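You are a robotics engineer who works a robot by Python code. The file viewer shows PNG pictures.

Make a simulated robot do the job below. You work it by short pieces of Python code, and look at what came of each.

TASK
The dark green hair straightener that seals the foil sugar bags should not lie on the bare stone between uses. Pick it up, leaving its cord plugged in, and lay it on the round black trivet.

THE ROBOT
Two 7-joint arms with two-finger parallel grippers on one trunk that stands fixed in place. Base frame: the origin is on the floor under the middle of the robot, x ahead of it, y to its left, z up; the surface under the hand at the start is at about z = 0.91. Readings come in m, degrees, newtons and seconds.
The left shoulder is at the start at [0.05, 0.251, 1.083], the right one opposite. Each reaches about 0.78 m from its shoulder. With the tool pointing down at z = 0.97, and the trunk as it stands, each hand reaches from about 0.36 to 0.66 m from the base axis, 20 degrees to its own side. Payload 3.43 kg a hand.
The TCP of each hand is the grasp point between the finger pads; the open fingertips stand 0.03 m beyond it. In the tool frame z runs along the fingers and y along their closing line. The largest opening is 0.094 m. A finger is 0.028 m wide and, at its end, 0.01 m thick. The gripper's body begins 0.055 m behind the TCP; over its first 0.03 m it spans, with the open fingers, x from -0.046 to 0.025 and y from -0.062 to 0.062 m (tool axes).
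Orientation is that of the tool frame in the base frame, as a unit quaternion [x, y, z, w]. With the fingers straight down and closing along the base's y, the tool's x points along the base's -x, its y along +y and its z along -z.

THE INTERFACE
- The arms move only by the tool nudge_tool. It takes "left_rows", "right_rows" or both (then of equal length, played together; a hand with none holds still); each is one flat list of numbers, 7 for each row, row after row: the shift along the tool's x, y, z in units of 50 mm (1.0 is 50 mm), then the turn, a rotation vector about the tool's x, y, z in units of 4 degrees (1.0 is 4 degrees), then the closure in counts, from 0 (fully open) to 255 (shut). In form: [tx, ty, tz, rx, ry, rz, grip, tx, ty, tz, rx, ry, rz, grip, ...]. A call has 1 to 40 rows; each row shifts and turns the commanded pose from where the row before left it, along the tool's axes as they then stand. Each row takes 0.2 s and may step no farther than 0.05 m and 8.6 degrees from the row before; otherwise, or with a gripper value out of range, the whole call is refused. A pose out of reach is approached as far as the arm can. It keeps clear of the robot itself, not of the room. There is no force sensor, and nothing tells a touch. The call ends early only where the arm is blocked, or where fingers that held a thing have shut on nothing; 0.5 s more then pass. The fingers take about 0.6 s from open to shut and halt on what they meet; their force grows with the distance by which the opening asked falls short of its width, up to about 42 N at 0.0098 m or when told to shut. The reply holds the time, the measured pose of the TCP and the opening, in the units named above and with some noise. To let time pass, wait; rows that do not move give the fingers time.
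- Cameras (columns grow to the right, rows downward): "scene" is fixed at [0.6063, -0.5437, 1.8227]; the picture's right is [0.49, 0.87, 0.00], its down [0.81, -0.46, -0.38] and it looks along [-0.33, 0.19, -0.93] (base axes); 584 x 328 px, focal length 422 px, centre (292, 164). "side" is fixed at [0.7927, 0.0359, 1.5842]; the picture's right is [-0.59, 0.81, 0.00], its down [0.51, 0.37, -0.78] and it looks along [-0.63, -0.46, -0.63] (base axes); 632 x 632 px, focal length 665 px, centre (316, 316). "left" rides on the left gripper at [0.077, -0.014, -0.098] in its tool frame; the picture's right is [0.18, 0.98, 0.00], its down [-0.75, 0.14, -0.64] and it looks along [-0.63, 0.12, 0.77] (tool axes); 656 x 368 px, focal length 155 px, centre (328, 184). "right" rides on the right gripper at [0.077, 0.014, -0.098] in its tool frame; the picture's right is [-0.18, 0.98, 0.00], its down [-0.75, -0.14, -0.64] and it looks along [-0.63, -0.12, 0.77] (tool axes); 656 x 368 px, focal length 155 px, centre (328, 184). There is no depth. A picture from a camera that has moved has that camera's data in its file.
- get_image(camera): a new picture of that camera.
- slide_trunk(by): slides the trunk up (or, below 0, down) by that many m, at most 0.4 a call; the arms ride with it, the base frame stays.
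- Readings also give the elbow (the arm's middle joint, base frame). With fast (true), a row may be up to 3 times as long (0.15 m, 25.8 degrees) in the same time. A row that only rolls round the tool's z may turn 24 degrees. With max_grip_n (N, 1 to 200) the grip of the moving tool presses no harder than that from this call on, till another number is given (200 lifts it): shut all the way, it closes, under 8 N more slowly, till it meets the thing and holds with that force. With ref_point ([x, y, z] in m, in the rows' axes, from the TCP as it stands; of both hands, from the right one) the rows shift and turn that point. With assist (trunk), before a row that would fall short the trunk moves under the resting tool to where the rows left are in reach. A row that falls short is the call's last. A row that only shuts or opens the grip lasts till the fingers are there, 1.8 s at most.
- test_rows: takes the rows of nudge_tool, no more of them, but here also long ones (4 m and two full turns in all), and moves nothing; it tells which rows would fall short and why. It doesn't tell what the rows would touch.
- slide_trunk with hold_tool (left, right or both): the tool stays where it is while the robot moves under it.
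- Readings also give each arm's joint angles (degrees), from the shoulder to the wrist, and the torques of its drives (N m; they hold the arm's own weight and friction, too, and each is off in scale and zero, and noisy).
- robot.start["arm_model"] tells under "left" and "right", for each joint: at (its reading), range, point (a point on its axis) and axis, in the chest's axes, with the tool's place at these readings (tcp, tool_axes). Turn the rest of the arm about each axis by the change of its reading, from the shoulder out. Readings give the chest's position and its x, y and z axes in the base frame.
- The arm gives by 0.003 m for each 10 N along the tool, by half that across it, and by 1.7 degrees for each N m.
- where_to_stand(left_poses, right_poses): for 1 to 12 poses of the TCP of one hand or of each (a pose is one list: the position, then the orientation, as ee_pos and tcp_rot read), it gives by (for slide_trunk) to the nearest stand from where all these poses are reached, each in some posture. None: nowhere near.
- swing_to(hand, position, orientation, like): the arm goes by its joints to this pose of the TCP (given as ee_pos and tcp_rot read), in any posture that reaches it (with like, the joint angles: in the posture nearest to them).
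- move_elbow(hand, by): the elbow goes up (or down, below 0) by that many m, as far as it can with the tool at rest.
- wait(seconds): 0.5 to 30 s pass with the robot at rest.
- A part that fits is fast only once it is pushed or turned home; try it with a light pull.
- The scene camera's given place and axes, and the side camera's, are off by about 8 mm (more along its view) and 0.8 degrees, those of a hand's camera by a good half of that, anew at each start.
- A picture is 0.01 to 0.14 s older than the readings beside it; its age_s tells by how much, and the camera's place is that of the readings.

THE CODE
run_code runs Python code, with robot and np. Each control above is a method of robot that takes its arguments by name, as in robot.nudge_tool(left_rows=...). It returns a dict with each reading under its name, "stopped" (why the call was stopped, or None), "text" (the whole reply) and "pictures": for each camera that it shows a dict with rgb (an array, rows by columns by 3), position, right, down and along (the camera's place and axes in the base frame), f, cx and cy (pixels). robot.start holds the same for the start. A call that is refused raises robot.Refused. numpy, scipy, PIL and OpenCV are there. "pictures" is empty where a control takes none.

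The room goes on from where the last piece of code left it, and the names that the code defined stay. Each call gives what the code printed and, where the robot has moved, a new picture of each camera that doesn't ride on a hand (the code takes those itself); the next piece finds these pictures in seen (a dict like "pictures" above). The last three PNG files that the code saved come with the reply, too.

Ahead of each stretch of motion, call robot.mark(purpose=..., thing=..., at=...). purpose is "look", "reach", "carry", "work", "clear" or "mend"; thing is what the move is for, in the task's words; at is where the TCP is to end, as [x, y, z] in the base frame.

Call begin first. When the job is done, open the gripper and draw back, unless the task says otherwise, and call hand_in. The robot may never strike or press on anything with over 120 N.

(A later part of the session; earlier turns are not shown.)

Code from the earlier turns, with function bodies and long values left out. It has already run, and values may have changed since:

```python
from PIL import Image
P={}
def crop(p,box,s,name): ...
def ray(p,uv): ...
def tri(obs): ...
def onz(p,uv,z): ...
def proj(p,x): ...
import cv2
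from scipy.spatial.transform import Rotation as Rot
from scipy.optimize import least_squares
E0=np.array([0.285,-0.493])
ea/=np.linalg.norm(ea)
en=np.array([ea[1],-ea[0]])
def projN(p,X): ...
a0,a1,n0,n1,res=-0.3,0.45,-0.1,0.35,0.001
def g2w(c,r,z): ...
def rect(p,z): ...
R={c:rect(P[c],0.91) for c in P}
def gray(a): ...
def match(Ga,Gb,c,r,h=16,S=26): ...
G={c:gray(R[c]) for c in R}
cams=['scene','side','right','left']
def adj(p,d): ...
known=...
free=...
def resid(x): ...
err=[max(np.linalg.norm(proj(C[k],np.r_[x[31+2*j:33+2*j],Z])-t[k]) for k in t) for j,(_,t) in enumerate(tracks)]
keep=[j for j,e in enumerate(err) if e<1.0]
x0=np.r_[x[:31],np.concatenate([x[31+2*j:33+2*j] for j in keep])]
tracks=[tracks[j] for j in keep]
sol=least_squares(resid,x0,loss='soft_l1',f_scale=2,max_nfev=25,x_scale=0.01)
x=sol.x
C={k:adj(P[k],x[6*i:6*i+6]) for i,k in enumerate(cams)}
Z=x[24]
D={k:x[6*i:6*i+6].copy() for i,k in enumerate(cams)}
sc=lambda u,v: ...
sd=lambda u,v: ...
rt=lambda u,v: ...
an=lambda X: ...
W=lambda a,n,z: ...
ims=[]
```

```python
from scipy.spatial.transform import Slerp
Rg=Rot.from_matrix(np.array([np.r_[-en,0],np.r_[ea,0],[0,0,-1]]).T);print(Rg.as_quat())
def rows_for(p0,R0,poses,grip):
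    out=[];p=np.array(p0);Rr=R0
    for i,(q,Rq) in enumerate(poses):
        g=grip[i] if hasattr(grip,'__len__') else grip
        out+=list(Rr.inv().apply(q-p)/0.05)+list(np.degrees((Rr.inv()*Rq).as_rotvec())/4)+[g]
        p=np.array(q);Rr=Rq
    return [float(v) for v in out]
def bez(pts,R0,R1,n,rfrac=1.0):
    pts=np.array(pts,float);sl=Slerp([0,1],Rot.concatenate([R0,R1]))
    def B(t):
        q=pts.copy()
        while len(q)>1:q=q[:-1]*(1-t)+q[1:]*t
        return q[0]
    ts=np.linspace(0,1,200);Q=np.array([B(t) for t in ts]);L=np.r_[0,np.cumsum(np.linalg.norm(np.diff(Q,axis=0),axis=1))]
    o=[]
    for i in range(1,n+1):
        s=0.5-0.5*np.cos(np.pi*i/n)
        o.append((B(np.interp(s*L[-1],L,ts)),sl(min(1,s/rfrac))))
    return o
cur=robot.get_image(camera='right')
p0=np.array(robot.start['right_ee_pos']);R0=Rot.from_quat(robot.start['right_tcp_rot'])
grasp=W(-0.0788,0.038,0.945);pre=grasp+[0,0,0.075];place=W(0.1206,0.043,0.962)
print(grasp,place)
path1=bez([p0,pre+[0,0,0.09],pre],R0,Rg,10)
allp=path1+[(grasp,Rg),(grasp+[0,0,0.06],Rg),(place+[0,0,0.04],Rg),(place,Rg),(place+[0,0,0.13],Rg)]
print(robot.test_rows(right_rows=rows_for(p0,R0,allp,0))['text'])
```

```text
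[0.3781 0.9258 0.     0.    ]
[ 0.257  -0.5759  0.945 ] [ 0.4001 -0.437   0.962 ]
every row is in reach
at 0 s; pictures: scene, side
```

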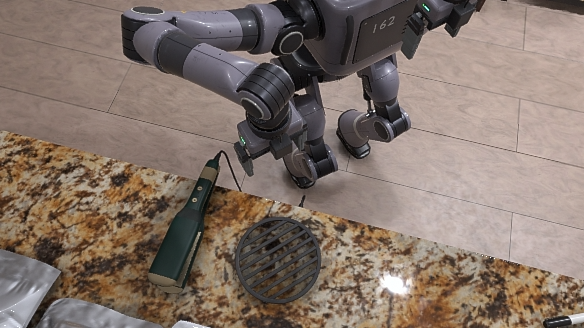

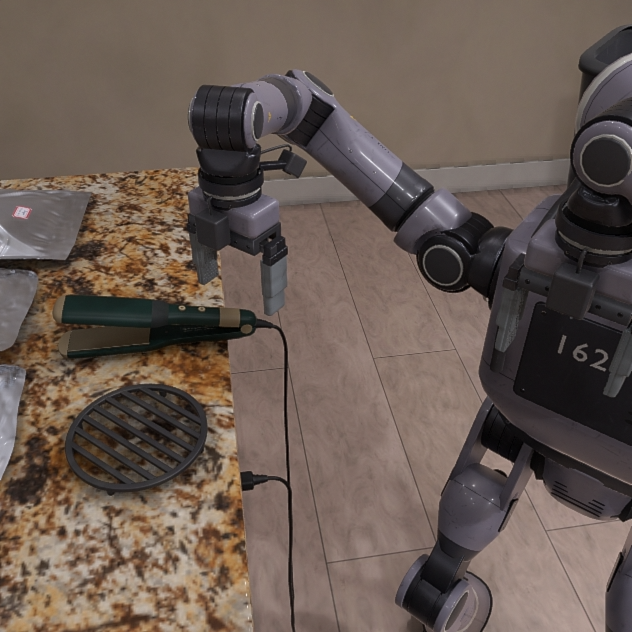

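```python
rows=rows_for(p0,R0,path1,0);print(np.array(rows).reshape(-1,7))
robot.mark(purpose='reach',thing='dark green hair straightener',at=[float(v) for v in grasp])
r=robot.nudge_tool(right_rows=rows);print(r['text'])
H1=robot.get_image(camera='right')['pictures']['right'];r1=r
S1={k:robot.get_image(camera=k)['pictures'][k] for k in('scene','side')}
def handadj(p,rr):
    dR=Rot.from_quat(rr['right_tcp_rot'])*R0.inv()
    return adj(p,np.r_[dR.apply(D['right'][:3]),dR.apply(D['right'][3:])])
h=handadj(H1,r)
print([(proj(h,X)-[200,0])*4 for X in (x[25:28],x[28:31])])
crop(H1,(200,0,480,260),4,'a.png')
```

```text
[[ 0.0362 -0.1022  0.0122  0.      0.      0.2725  0.    ]
 [ 0.099  -0.2979  0.0408  0.      0.      0.7909  0.    ]
 [ 0.1277 -0.4691  0.0819  0.      0.      1.2319  0.    ]
 [ 0.1081 -0.5947  0.1433  0.      0.      1.5523  0.    ]
 [ 0.0462 -0.6465  0.2313  0.      0.      1.7207  0.    ]
 [-0.029  -0.5939  0.3446  0.      0.      1.7207  0.    ]
 [-0.0717 -0.4203  0.4479  0.      0.      1.5523  0.    ]
 [-0.0546 -0.192   0.4485  0.      0.      1.2319  0.    ]
 [-0.0173 -0.0456  0.3123  0.      0.      0.7909  0.    ]
 [-0.0013 -0.0029  0.109   0.      0.      0.2725  0.    ]]
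clock: 2.5
left_ee_pos: [0.2755, -0.049, 1.1831]
left_tcp_rot: [0.0, 1.0, 0.0, 0.0]
left_gripper_width: 0.0941
left_joint angles: [124.1, -3.3, -67.8, 80.4, -57.0, 111.8, -82.9]
left_joint torques: [9.91, 3.03, 5.52, -2.46, 0.02, -0.07, -0.08]
left_elbow: [0.2902, 0.2175, 1.2537]
right_ee_pos: [0.2561, -0.5767, 1.021]
right_tcp_rot: [0.38, 0.925, 0.003, 0.001]
right_gripper_width: 0.094
right_joint angles: [41.5, 119.0, -39.0, 100.3, -67.7, 91.8, -143.6]
right_joint torques: [1.82, 9.09, 5.12, -1.76, 0.09, 0.1, 0.08]
right_elbow: [-0.027, -0.5197, 1.1918]
right joints allow a turn about the tool's z of: [340.0, -30.0]
trunk travel left (down, up): [-0.299, 0.133]
chest position: [0.0003, 0.0003, 1.0827]
chest axes: [[1.0, 0.0, -0.0001], [0.0, 1.0, 0.0001], [0.0001, -0.0001, 1.0]]
[array([513.8462, 525.0967]), array([530.4566, 630.8994])]
at 2 s; pictures: scene, side, a.png
```

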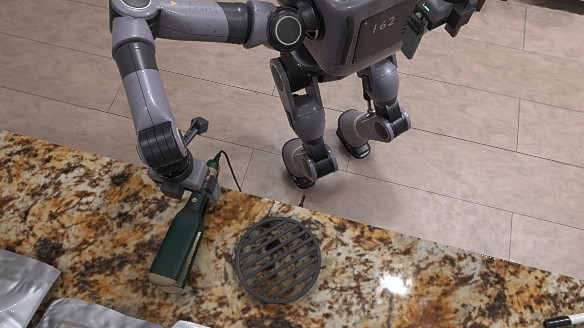

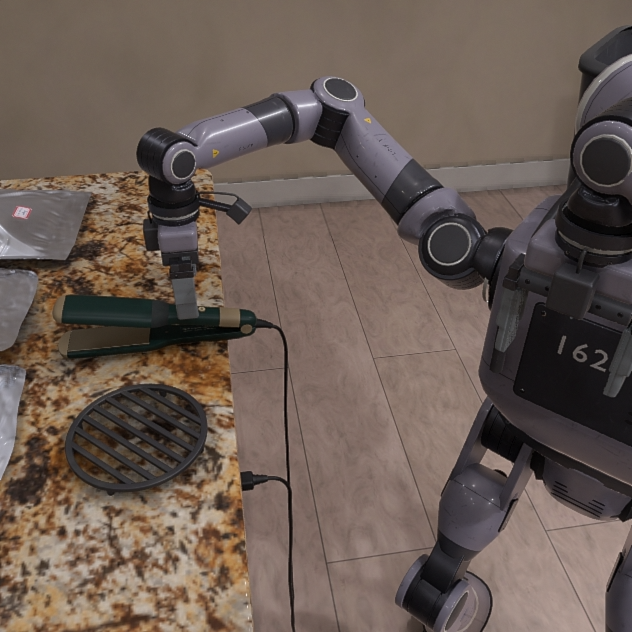

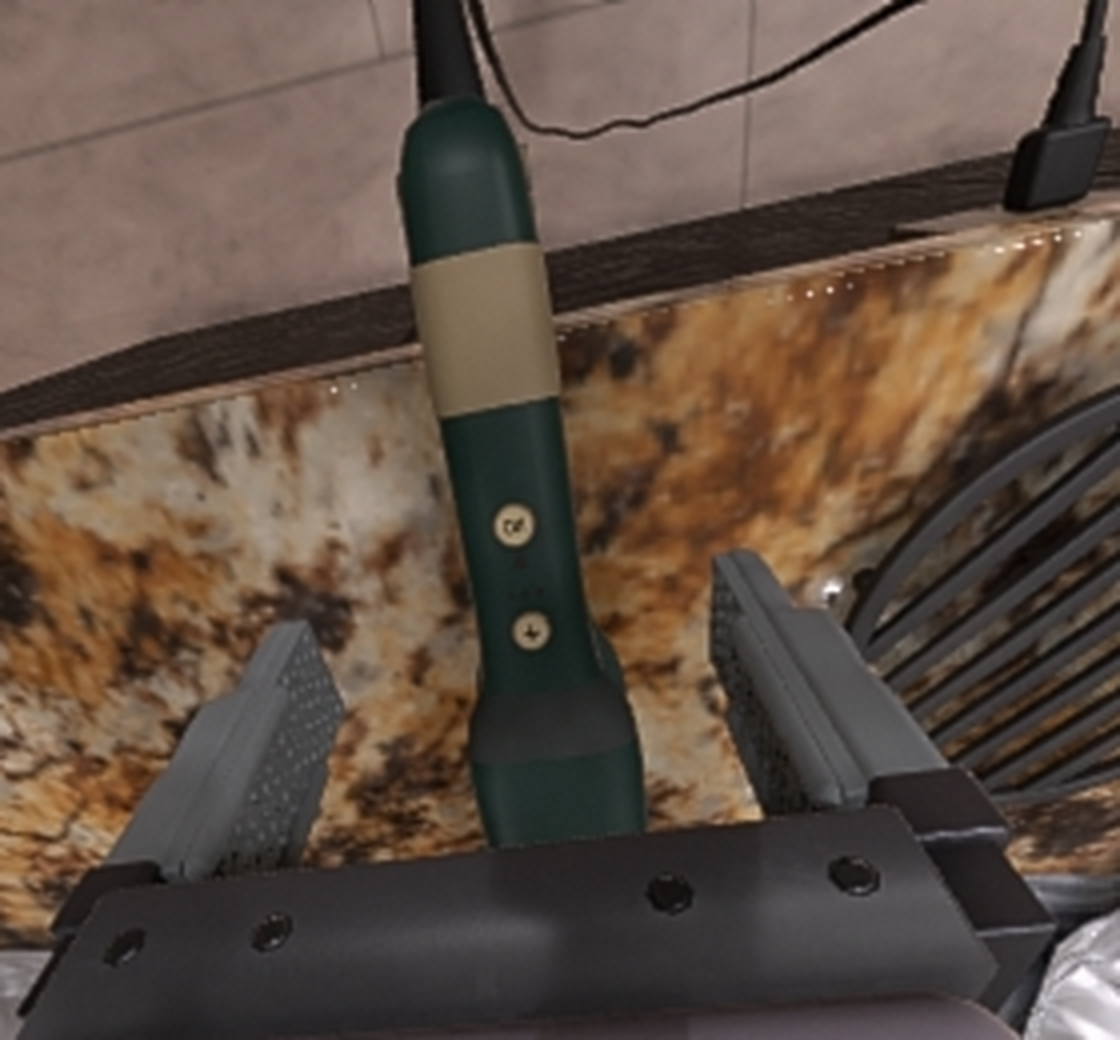

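```python
pm=np.array(r['right_ee_pos']);Rm=Rot.from_quat(r['right_tcp_rot'])
tips=[Rm.inv().apply(onz(h,(200+u/4,v/4),pm[2]-0.03)-pm) for u,v in[(303,620),(713,557)]];print(tips)
off=(tips[0][1]+tips[1][1])/2
assert abs(off)<0.003
grasp=W(-0.0788-off,0.038,0.9455)
path2=bez([pre,grasp],Rg,Rg,6)
r=robot.nudge_tool(right_rows=rows_for(pre,Rg,path2+[(grasp,Rg)],[0,10,25,45,60,70,255]),max_grip_n=35);print(r['text']);r2=r
H2=robot.get_image(camera='right')['pictures']['right']
S2={k:robot.get_image(camera=k)['pictures'][k] for k in('scene','side')}
crop(H2,(200,0,480,260),4,'a.png');crop(S2['side'],(30,240,320,520),4,'b.png')
```

```text
[array([ 0.0152, -0.0507,  0.0297]), array([0.0138, 0.0462, 0.0303])]
clock: 5.2
left_ee_pos: [0.2754, -0.049, 1.1831]
left_tcp_rot: [0.0, 1.0, 0.0, 0.0]
left_gripper_width: 0.0941
left_joint angles: [124.1, -3.3, -67.8, 80.4, -57.0, 111.8, -82.9]
left_joint torques: [9.91, 3.32, 5.35, -2.62, 0.05, -0.08, -0.06]
left_elbow: [0.2902, 0.2175, 1.2537]
right_ee_pos: [0.2583, -0.5729, 0.9463]
right_tcp_rot: [0.38, 0.925, 0.002, 0.0]
right_gripper_width: 0.0401
right_joint angles: [42.1, 117.2, -51.2, 105.2, -71.9, 79.6, -141.9]
right_joint torques: [2.58, 9.03, 5.47, -1.42, 0.08, -0.07, 0.04]
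right_elbow: [-0.0201, -0.5241, 1.1819]
right joints allow a turn about the tool's z of: [340.0, -30.0]
trunk travel left (down, up): [-0.299, 0.133]
chest position: [0.0002, 0.0003, 1.0827]
chest axes: [[1.0, 0.0, 0.0], [0.0, 1.0, 0.0], [0.0, 0.0, 1.0]]
at 5 s; pictures: scene, side, a.png, b.png
```

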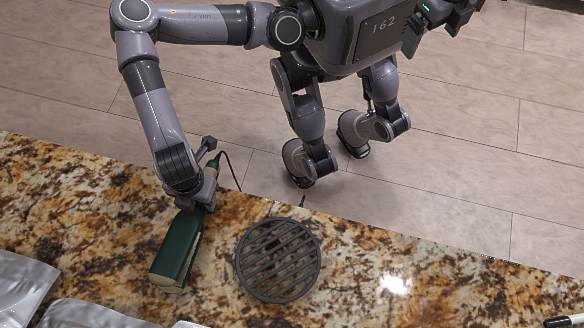

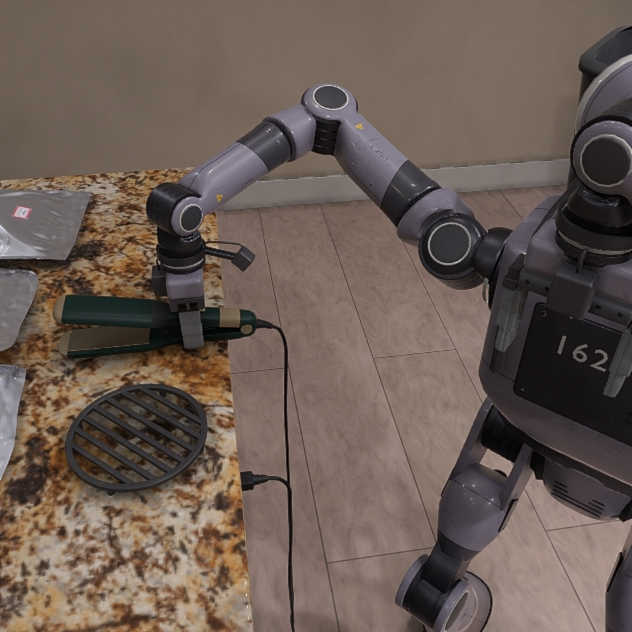

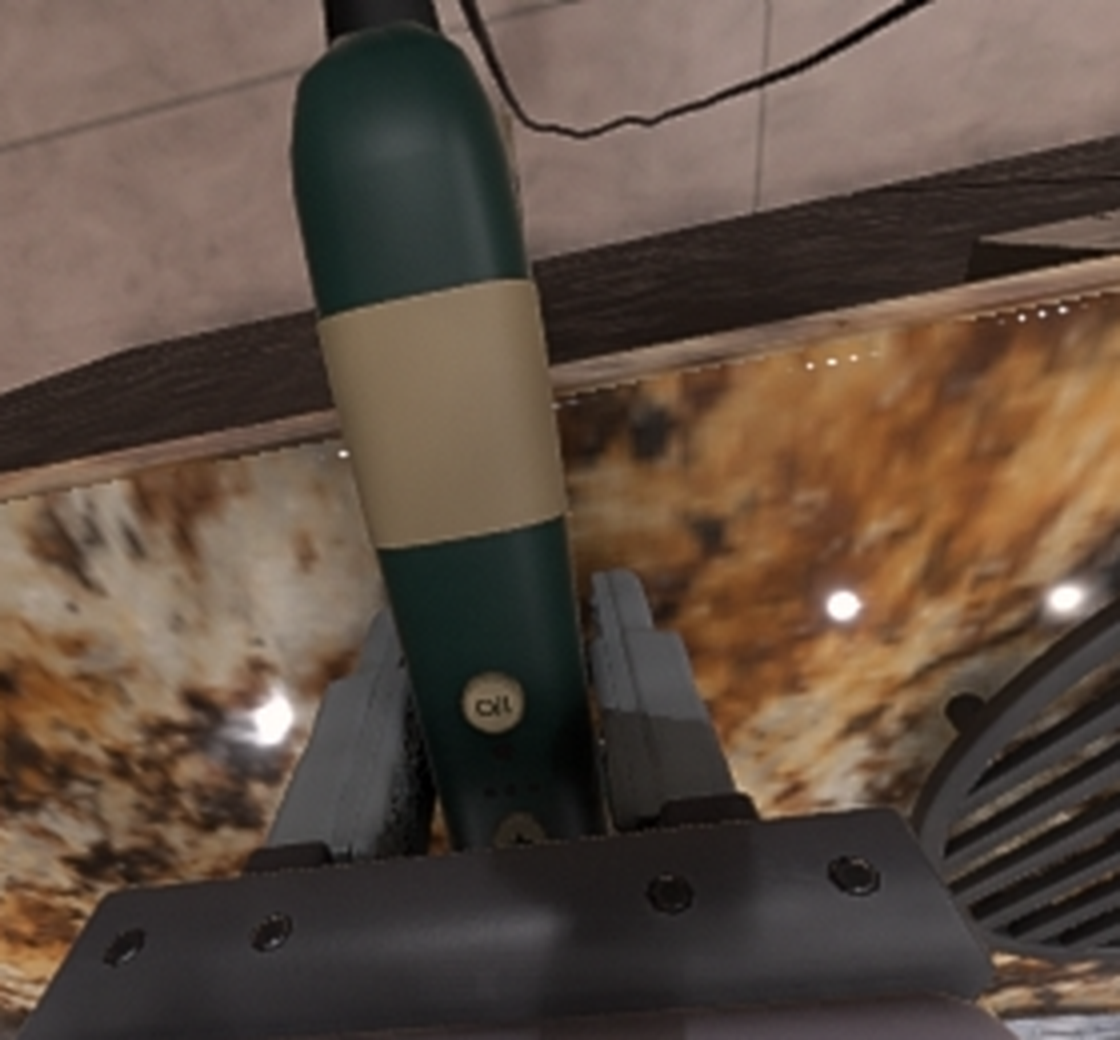

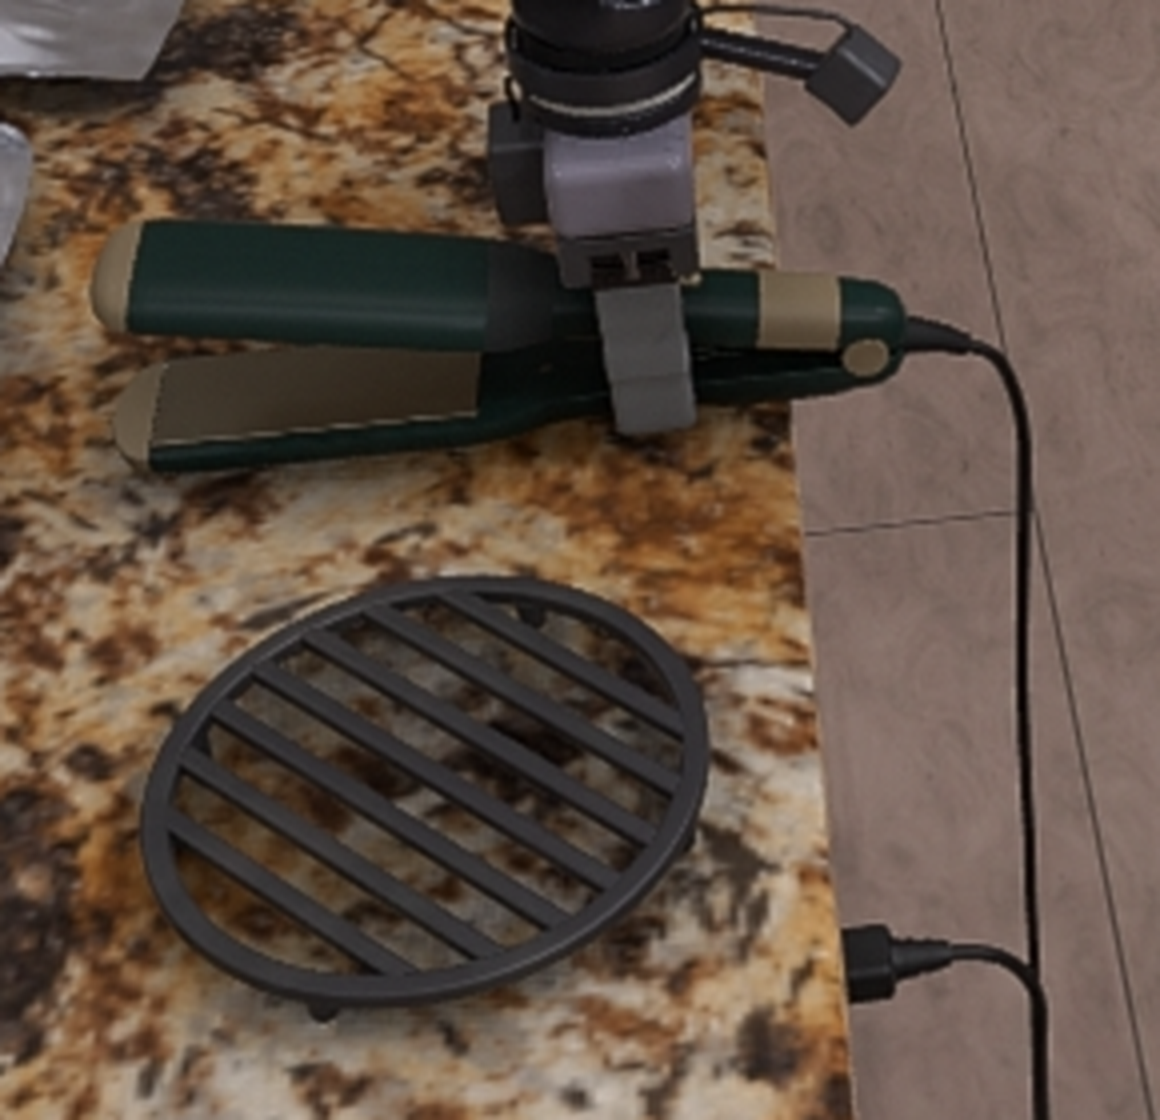

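```python
g=robot.get_image(camera='right');print(g['text']);H2b=g['pictures']['right']
crop(np.hstack([H2['rgb'][120:230,260:400],H2b['rgb'][120:230,260:400]]),(0,0,280,110),5,'a.png')
h=handadj(H2b,r2)
for u,v in[(378,548),(565,514),(318,322),(530,280)]:print(an(onz(h,(200+u/4,v/4),0.945)))
```

```text
taken
[-0.0935 -0.0032  0.945 ]
[-0.0608 -0.0031  0.945 ]
[-0.0912 -0.0362  0.945 ]
[-0.0612 -0.0354  0.945 ]
at 5 s; pictures: a.png
```

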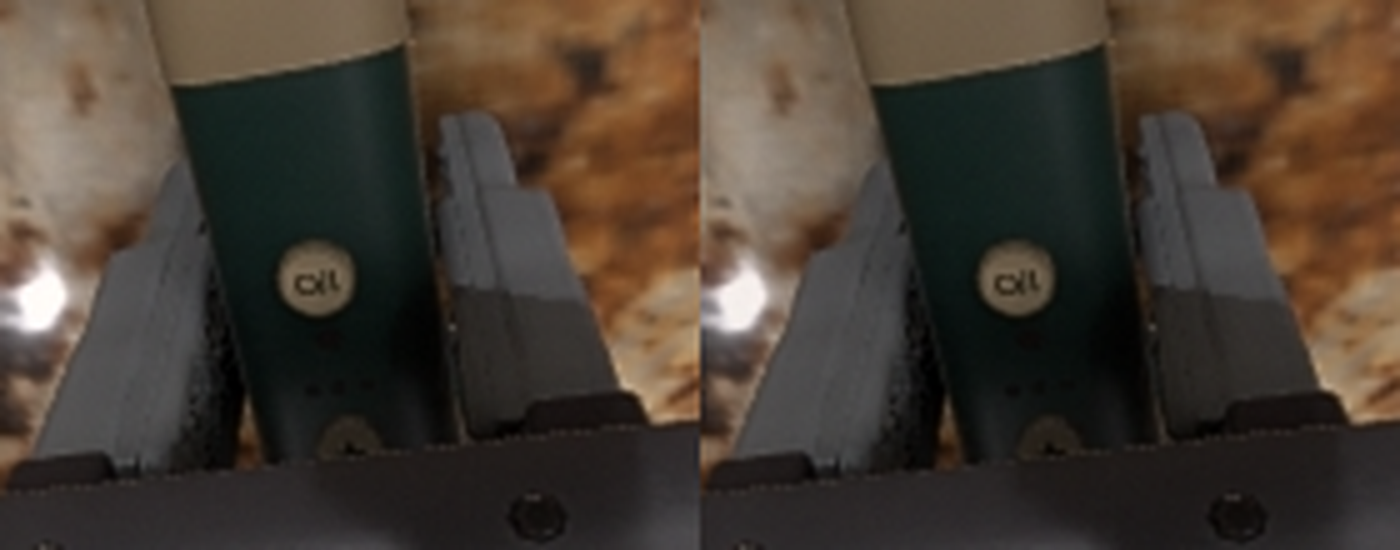

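```python
place=W(0.1206-off,0.042,0.9455+0.017)
robot.mark(purpose='carry',thing='dark green hair straightener',at=[float(v) for v in place])
up=grasp+np.r_[0.025*ea,0.055]
r=robot.nudge_tool(right_rows=rows_for(grasp,Rg,bez([grasp,grasp+[0,0,0.045],up],Rg,Rg,6),255));print(r['text']);r3=r
H3=robot.get_image(camera='right')['pictures']['right']
S3={k:robot.get_image(camera=k)['pictures'][k] for k in('scene','side')}
crop(H3,(200,0,480,260),4,'a.png');crop(S3['side'],(30,240,320,520),4,'b.png')
dd=np.array(r3['right_ee_pos'])-r2['right_ee_pos']
for X in ([0.209,-0.5061,0.9295],[0.4013,-0.6805,0.9858],[0.4034,-0.685,0.9305]):print((proj(C['side'],X+dd)-[30,240])*4)
```

```text
clock: 6.8
left_ee_pos: [0.2755, -0.0493, 1.1831]
left_tcp_rot: [0.0, 1.0, 0.0, 0.0]
left_gripper_width: 0.0941
left_joint angles: [124.1, -3.3, -67.8, 80.4, -57.0, 111.8, -82.9]
left_joint torques: [9.62, 3.7, 5.07, -2.44, 0.05, -0.02, -0.09]
left_elbow: [0.2932, 0.2142, 1.2551]
right_ee_pos: [0.2779, -0.555, 0.9999]
right_tcp_rot: [0.379, 0.925, 0.002, -0.002]
right_gripper_width: 0.0398
right_joint angles: [38.9, 114.8, -36.4, 103.1, -70.0, 90.7, -137.6]
right_joint torques: [3.62, 9.42, 6.69, -2.08, 0.02, -0.08, 0.01]
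right_elbow: [-0.009, -0.5233, 1.1833]
right joints allow a turn about the tool's z of: [330.0, -30.0]
trunk travel left (down, up): [-0.299, 0.133]
chest position: [0.0004, 0.0, 1.0827]
chest axes: [[1.0, 0.0, -0.0002], [0.0, 1.0, 0.0004], [0.0002, -0.0004, 1.0]]
[860.9077 287.593 ]
[ 77.1573 254.9507]
[103.0292 379.7666]
at 7 s; pictures: scene, side, a.png, b.png
```

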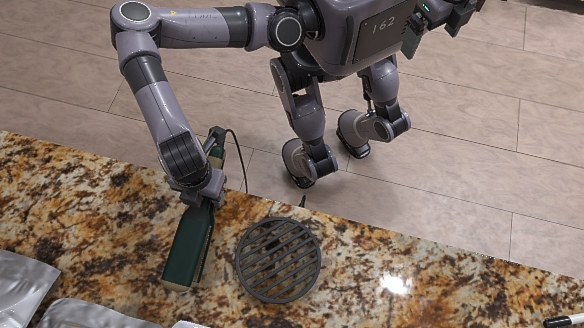

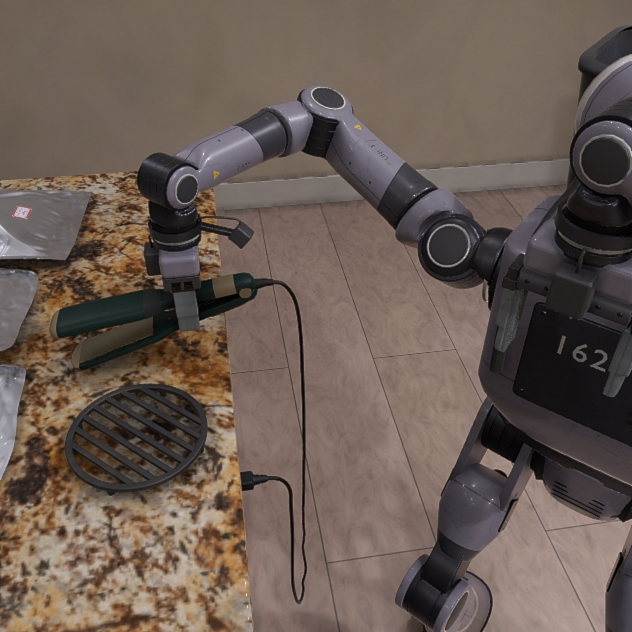

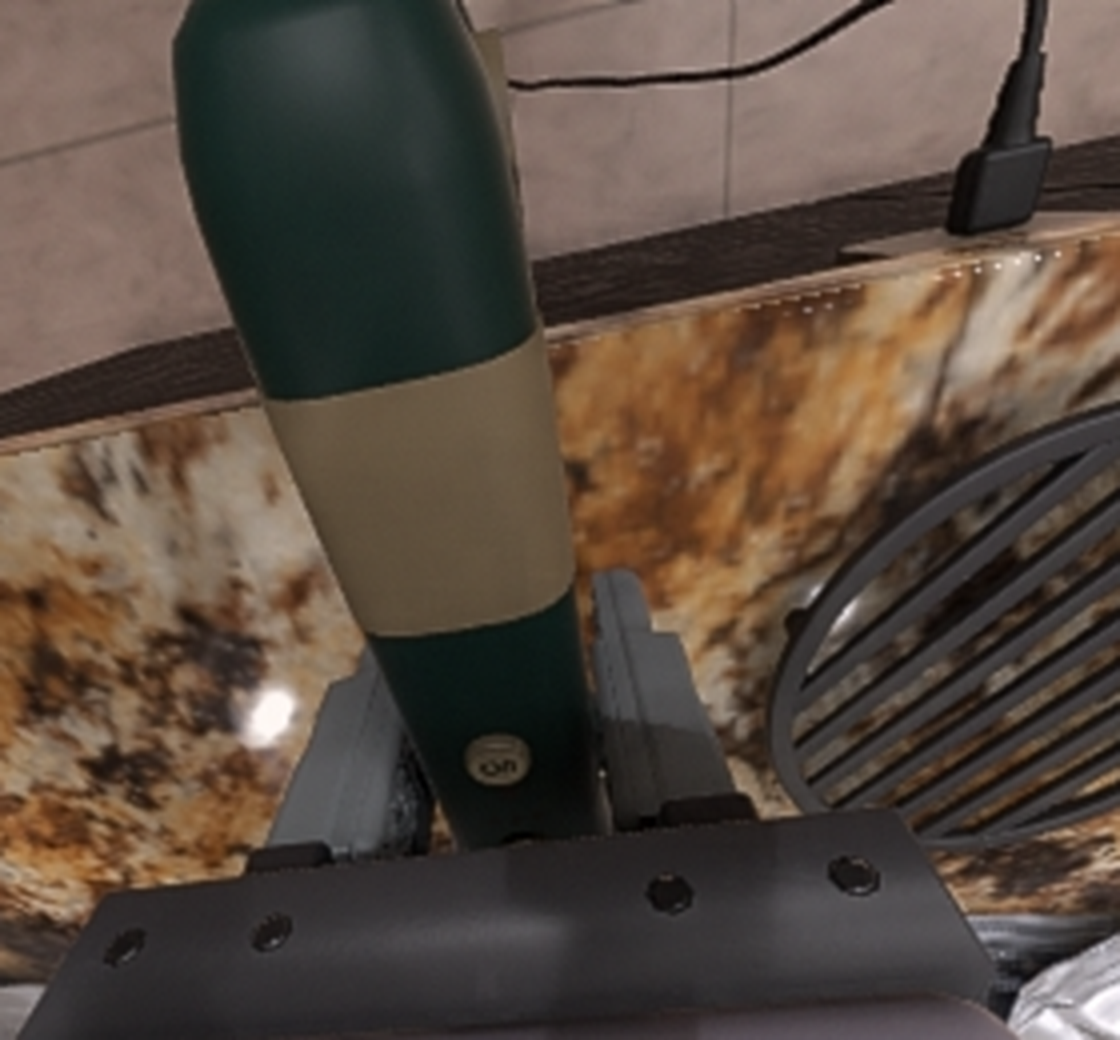

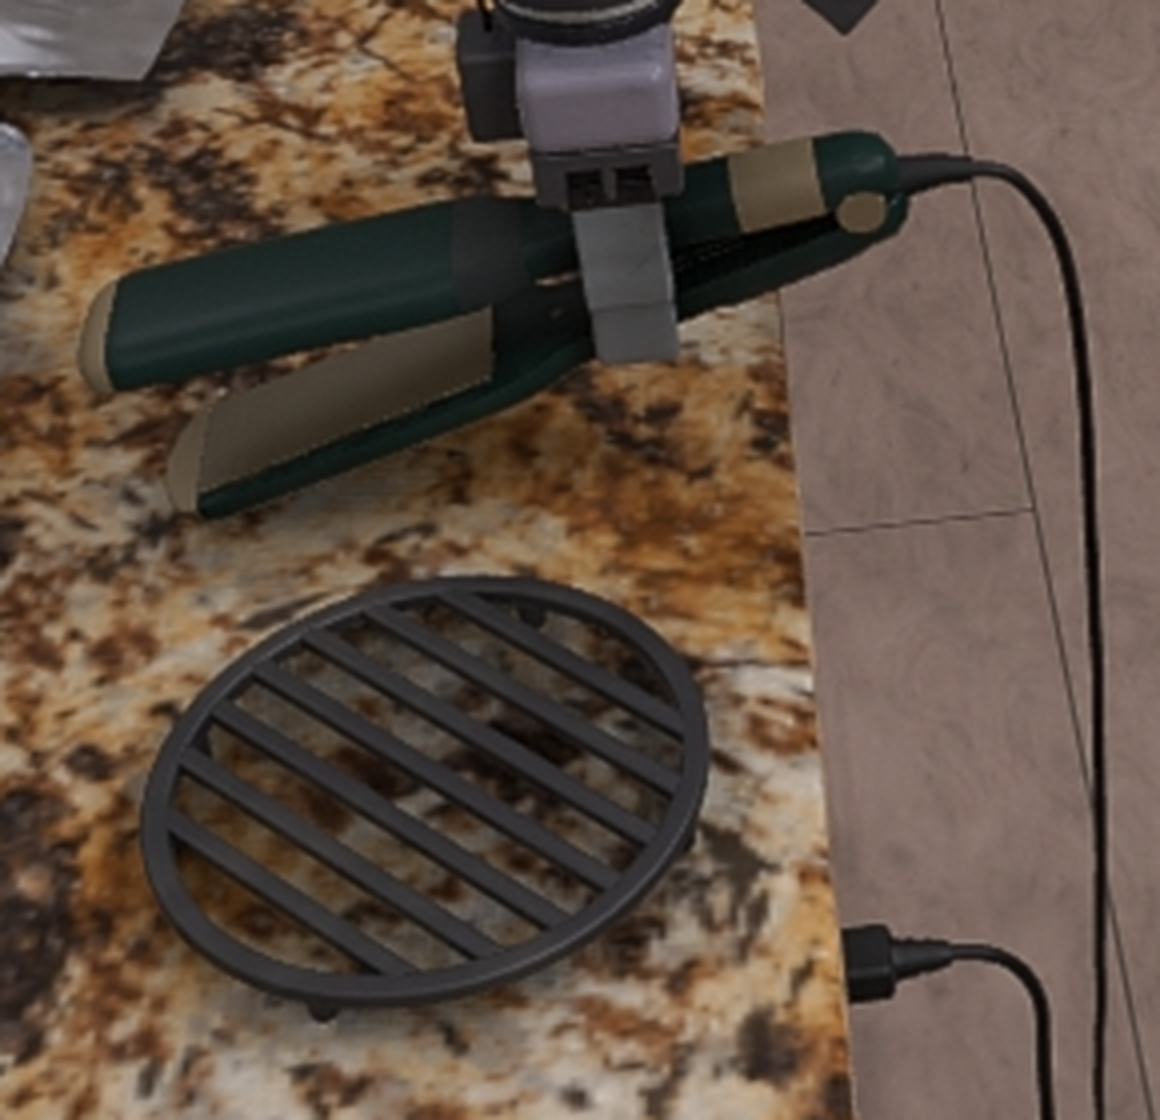

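```python
def ona(p,uv,a):
    o,d=ray(p,uv);t=(a-(o[:2]-E0)@ea)/(d[:2]@ea);return an(o+t*d)
s3=lambda u,v:(C['side'],(30+u/4,240+v/4))
da=dd[:2]@ea;print(an(np.array(r2['right_ee_pos'])),an(np.array(r3['right_ee_pos'])))
A=[];B=[]
for (u0,u1,a) in [((866,356),(860,213),-0.0625),((128,331),(113,390),-0.0525),((153,444),(200,490),-0.0542),((477,412),(493,377),-0.0557)]:
    A.append(ona(*s3(*u0),a)+[da,dd[:2]@en,dd[2]]);B.append(ona(*s3(*u1),a+da));print(A[-1],B[-1])
A=np.array(A);B=np.array(B)
za=A[:,1]+1j*A[:,2];zb=B[:,1]+1j*B[:,2]
w=np.sum((zb-zb.mean())*np.conj(za-za.mean()));w/=abs(w);t=zb.mean()-w*za.mean();print(np.degrees(np.angle(w)),t/(1-w),abs(w*za+t-zb))
crop(S3['scene'],(120,130,350,328),5,'a.png')
h1=handadj(H1,r1)
ims=[rect(h1,0.955)[30:350,170:270],rect(C['right'],0.955)[30:350,170:270],rect(C['scene'],0.96)[30:350,170:270],rect(C['side'],0.927)[30:350,170:270]]
im=np.hstack(ims).copy()
for n in (0.05,0.1):im[int((n-n0)/res)-30,::4]=[255,0,0]
crop(im,(0,0,400,320),3.5,'b.png')
for rr in (r1,r2,r3):print(rr['right_joint torques'])
```

```text
[-0.0757  0.0369  0.9463] [-0.0492  0.0383  0.9999]
[-0.036  -0.0432  0.9826] [-0.036  -0.0454  1.0167]
[-0.026   0.2161  1.0388] [-0.026   0.2177  0.9805]
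[-0.0277  0.2197  0.9845] [-0.0277  0.1994  0.929 ]
[-0.0292  0.1034  0.9816] [-0.0292  0.0902  0.9654]
-20.146724901818256 (0.05215349379625474+1.0088412004680476j) [0.0011 0.0013 0.0018 0.0007]
[1.82, 9.09, 5.12, -1.76, 0.09, 0.1, 0.08]
[2.58, 9.03, 5.47, -1.42, 0.08, -0.07, 0.04]
[3.62, 9.42, 6.69, -2.08, 0.02, -0.08, 0.01]
at 7 s; pictures: a.png, b.png
```

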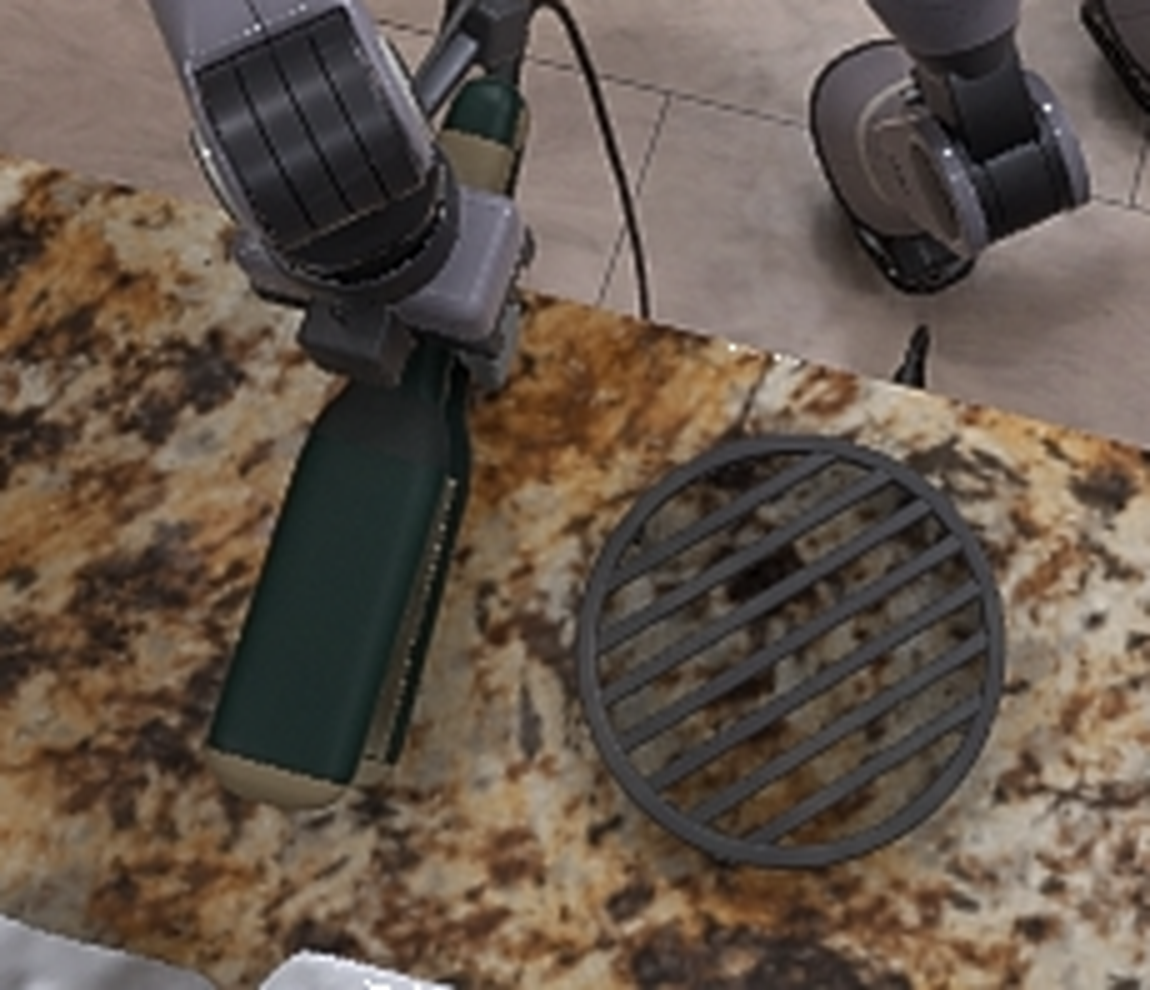

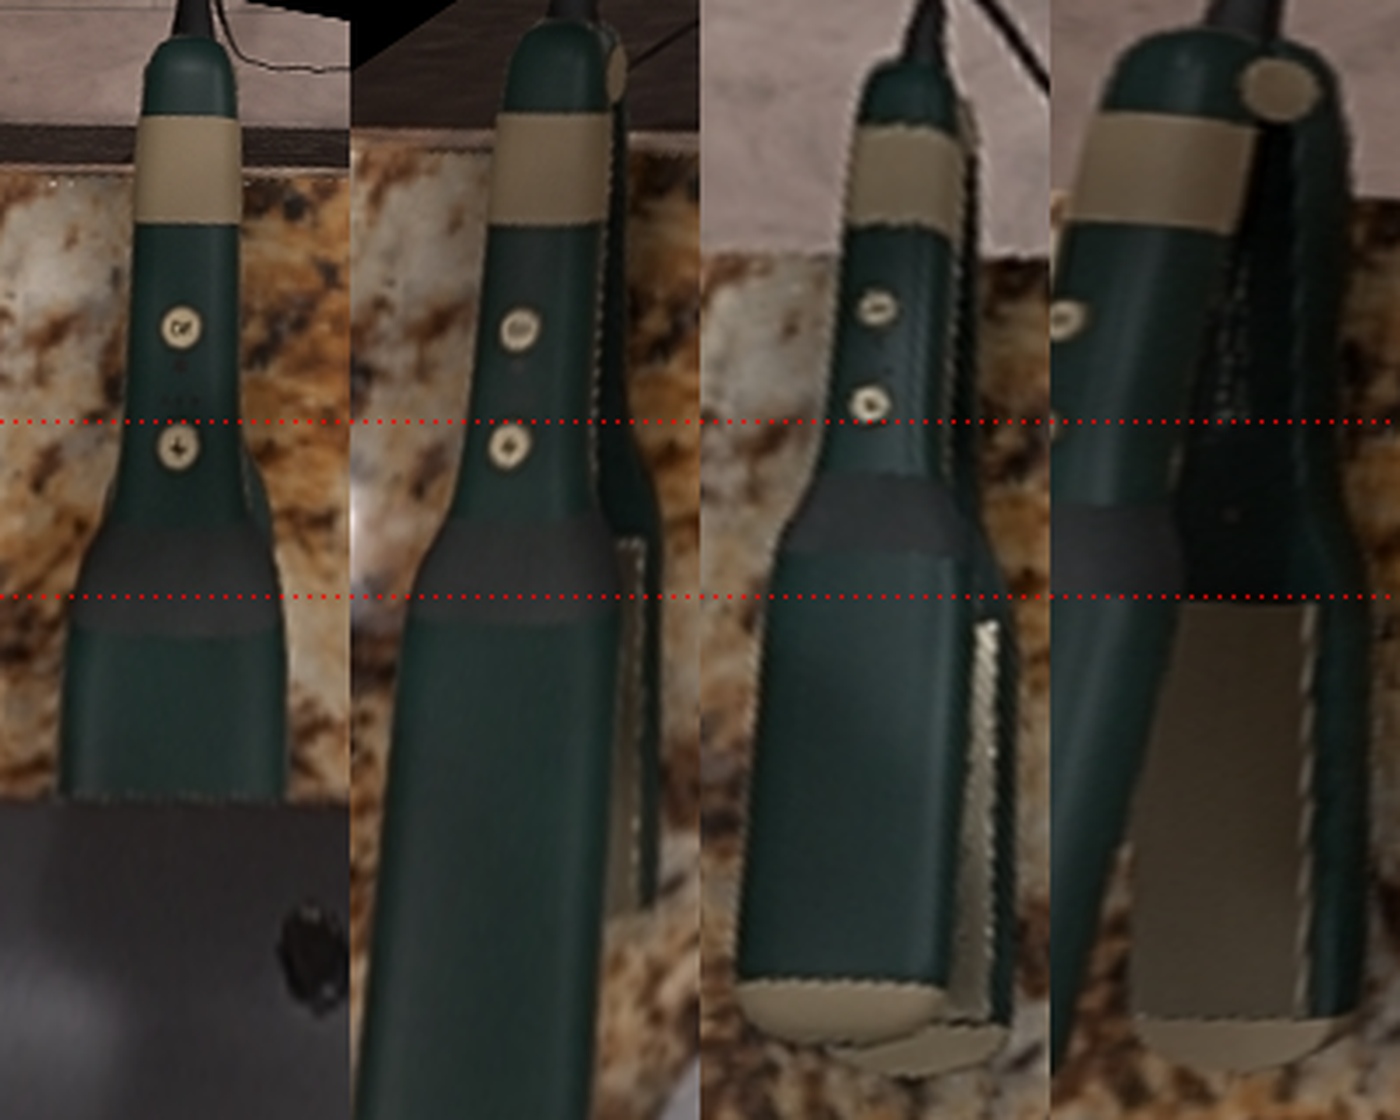

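```python
down=up.copy();down[2]=0.9455
g2=W(an(down)[0]-0.001,0.089,0.9455)
robot.mark(purpose='mend',thing='dark green hair straightener',at=[float(v) for v in g2])
r=robot.nudge_tool(right_rows=rows_for(up,Rg,bez([up,down],Rg,Rg,7)+[(down,Rg)],[255]*7+[15]));print(r['text']);r4=r
H4=robot.get_image(camera='right')['pictures']['right']
S4={k:robot.get_image(camera=k)['pictures'][k] for k in('scene','side')}
crop(H4,(200,0,480,260),4,'a.png');crop(S4['side'],(30,240,320,520),4,'b.png');crop(S4['scene'],(120,130,350,328),5,'c.png')
```

```text
clock: 9.7
left_ee_pos: [0.2754, -0.0489, 1.1831]
left_tcp_rot: [0.0, 1.0, 0.0, 0.0]
left_gripper_width: 0.0941
left_joint angles: [124.1, -3.3, -67.8, 80.4, -57.1, 111.8, -82.9]
left_joint torques: [9.83, 3.27, 5.56, -2.82, 0.0, -0.05, -0.09]
left_elbow: [0.2893, 0.2192, 1.2552]
right_ee_pos: [0.2766, -0.555, 0.9451]
right_tcp_rot: [0.381, 0.925, 0.001, 0.001]
right_gripper_width: 0.0888
right_joint angles: [39.3, 114.2, -46.3, 106.3, -73.1, 80.6, -137.0]
right_joint torques: [2.79, 8.63, 5.46, -1.24, 0.0, 0.02, 0.07]
right_elbow: [-0.0066, -0.5299, 1.1751]
right joints allow a turn about the tool's z of: [340.0, -30.0]
trunk travel left (down, up): [-0.299, 0.133]
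chest position: [0.0002, 0.0003, 1.0827]
chest axes: [[1.0, 0.0, 0.0], [0.0, 1.0, 0.0], [0.0, 0.0, 1.0]]
at 10 s; pictures: scene, side, a.png, b.png, c.png
```

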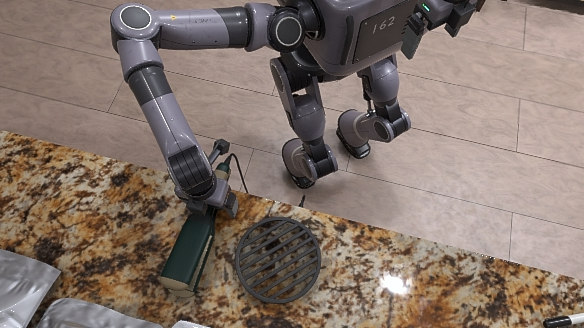

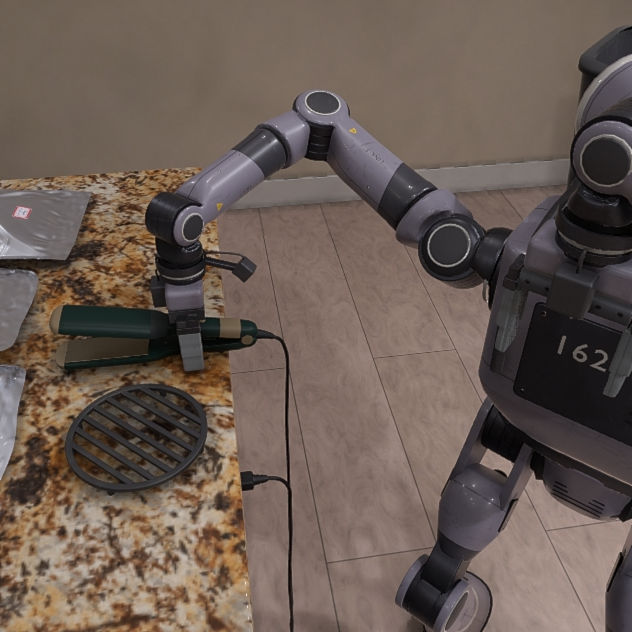

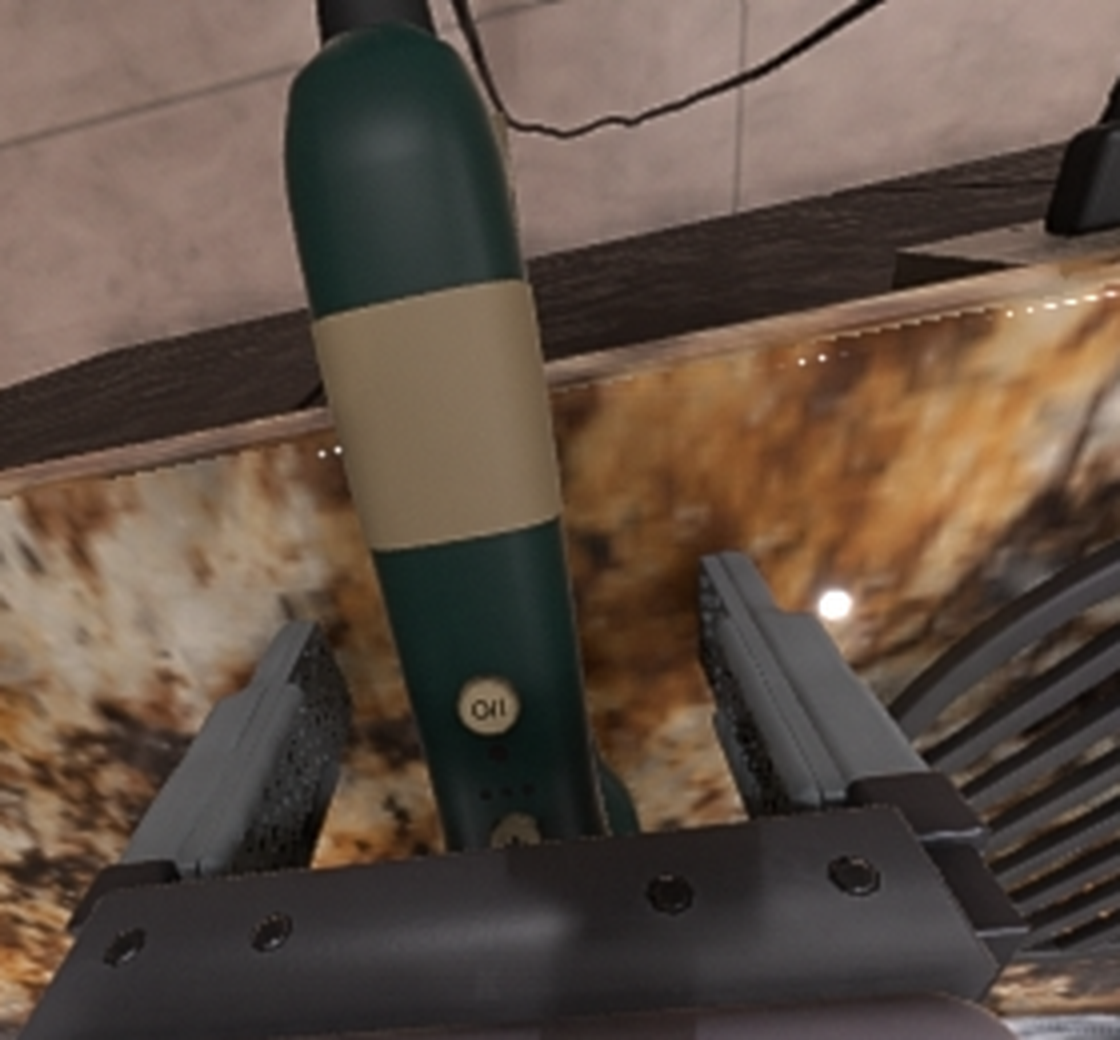

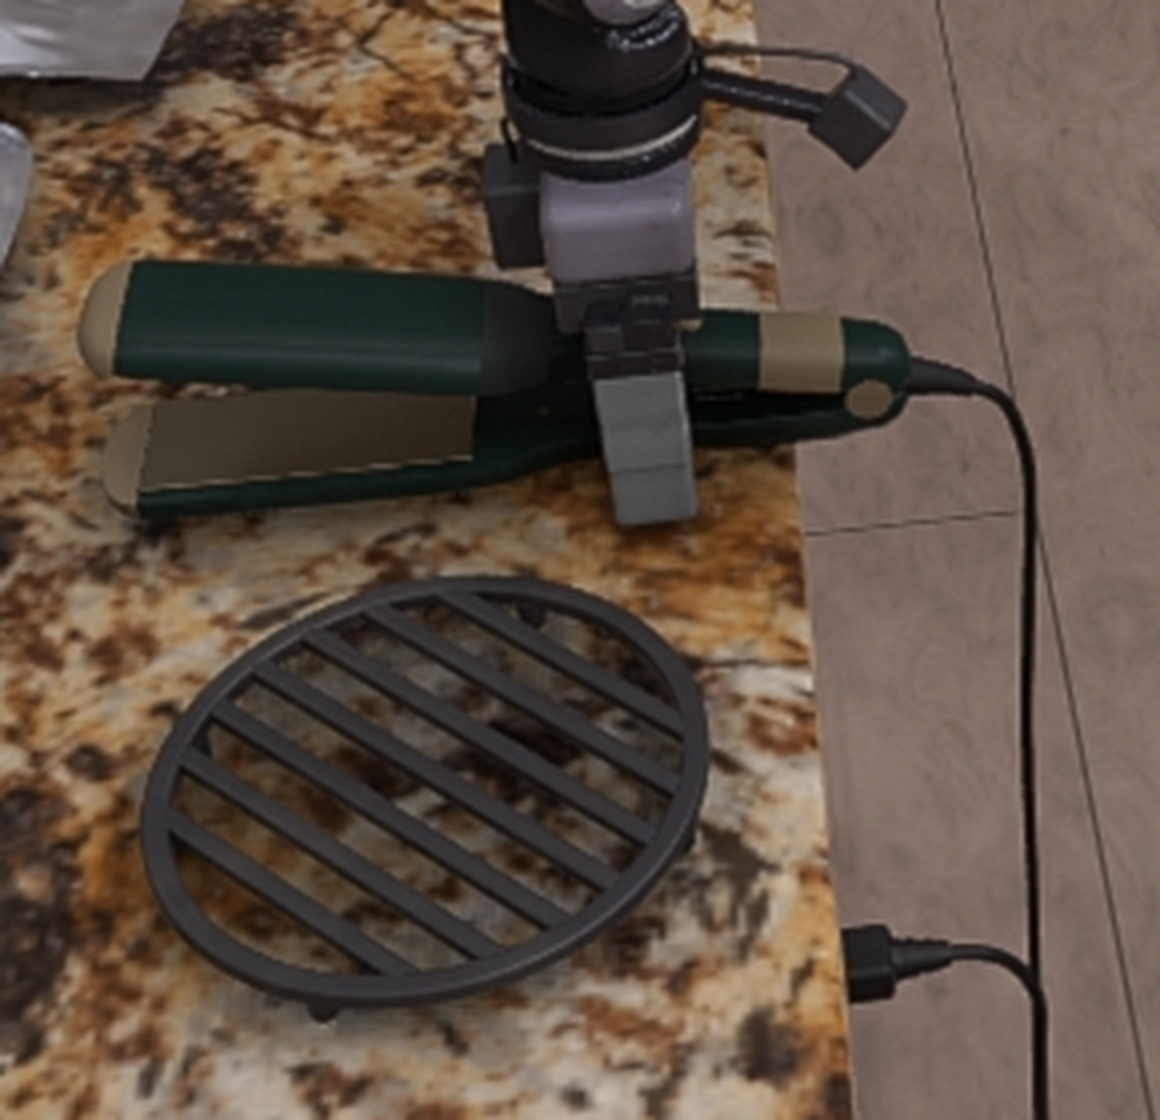

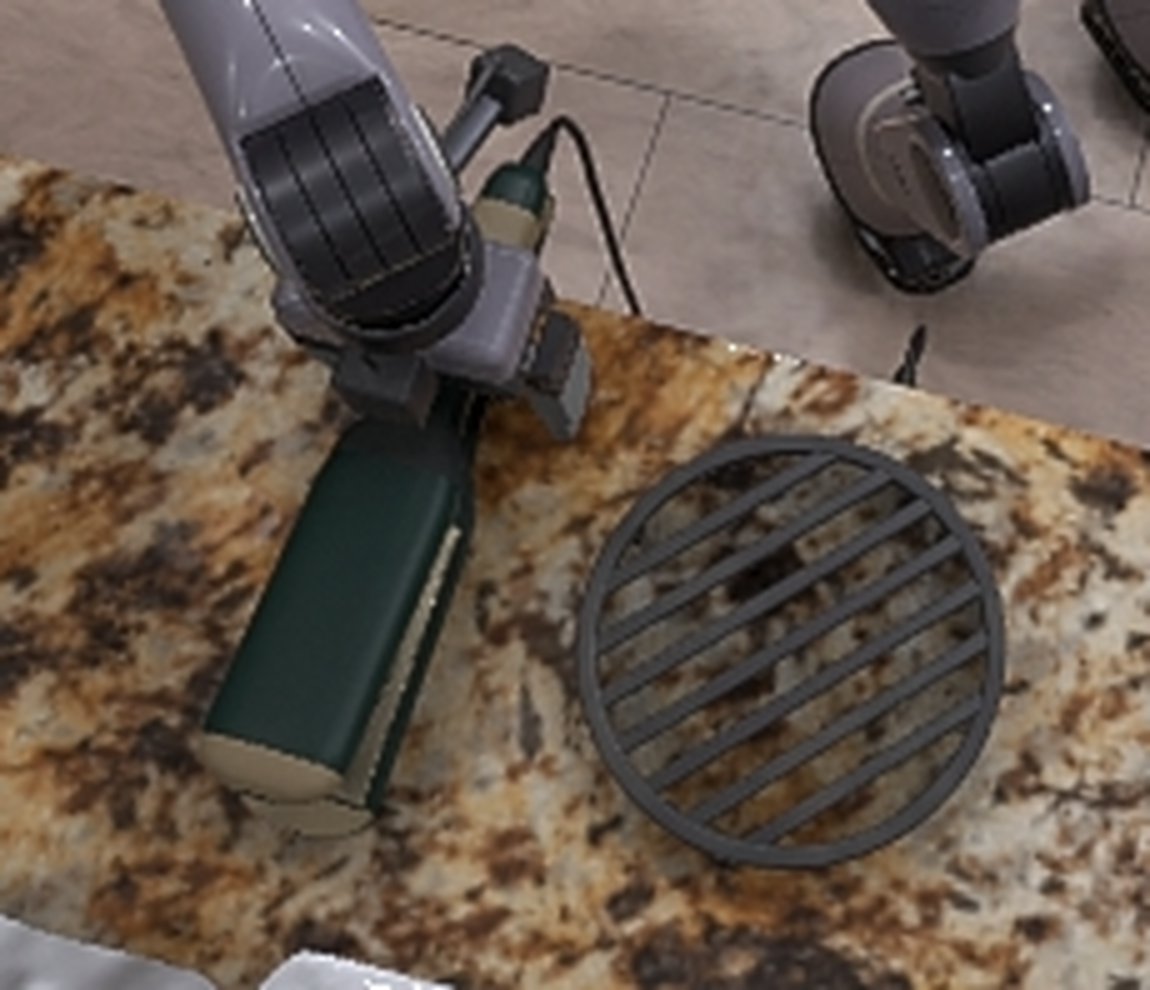

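```python
g2=W(an(down)[0]-0.0005,0.089,0.945)
r=robot.nudge_tool(right_rows=rows_for(down,Rg,bez([down,g2],Rg,Rg,5)+[(g2,Rg)],[15]*5+[255]),max_grip_n=42);print(r['text']);r5=r
H5=robot.get_image(camera='right')['pictures']['right']
S5={k:robot.get_image(camera=k)['pictures'][k] for k in('scene','side')}
crop(H5,(200,0,480,260),4,'a.png');crop(S5['side'],(30,240,320,520),4,'b.png')
```

```text
clock: 12.6
left_ee_pos: [0.2753, -0.049, 1.1831]
left_tcp_rot: [0.0, 1.0, 0.0, 0.0]
left_gripper_width: 0.0941
left_joint angles: [124.1, -3.3, -67.8, 80.4, -57.0, 111.8, -82.9]
left_joint torques: [9.7, 3.2, 5.59, -2.47, 0.05, -0.05, -0.1]
left_elbow: [0.2893, 0.2192, 1.2552]
right_ee_pos: [0.3133, -0.5919, 0.9456]
right_tcp_rot: [0.38, 0.925, 0.004, 0.001]
right_gripper_width: 0.0614
right_joint angles: [34.8, 104.2, -37.4, 92.5, -78.2, 87.5, -141.4]
right_joint torques: [3.69, 9.6, 6.22, -1.22, -0.07, 0.06, 0.1]
right_elbow: [0.0293, -0.5427, 1.1442]
right joints allow a turn about the tool's z of: [350.0, -30.0]
trunk travel left (down, up): [-0.299, 0.133]
chest position: [0.0002, 0.0003, 1.0827]
chest axes: [[1.0, 0.0, 0.0], [0.0, 1.0, 0.0], [0.0, 0.0, 1.0]]
at 13 s; pictures: scene, side, a.png, b.png
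```

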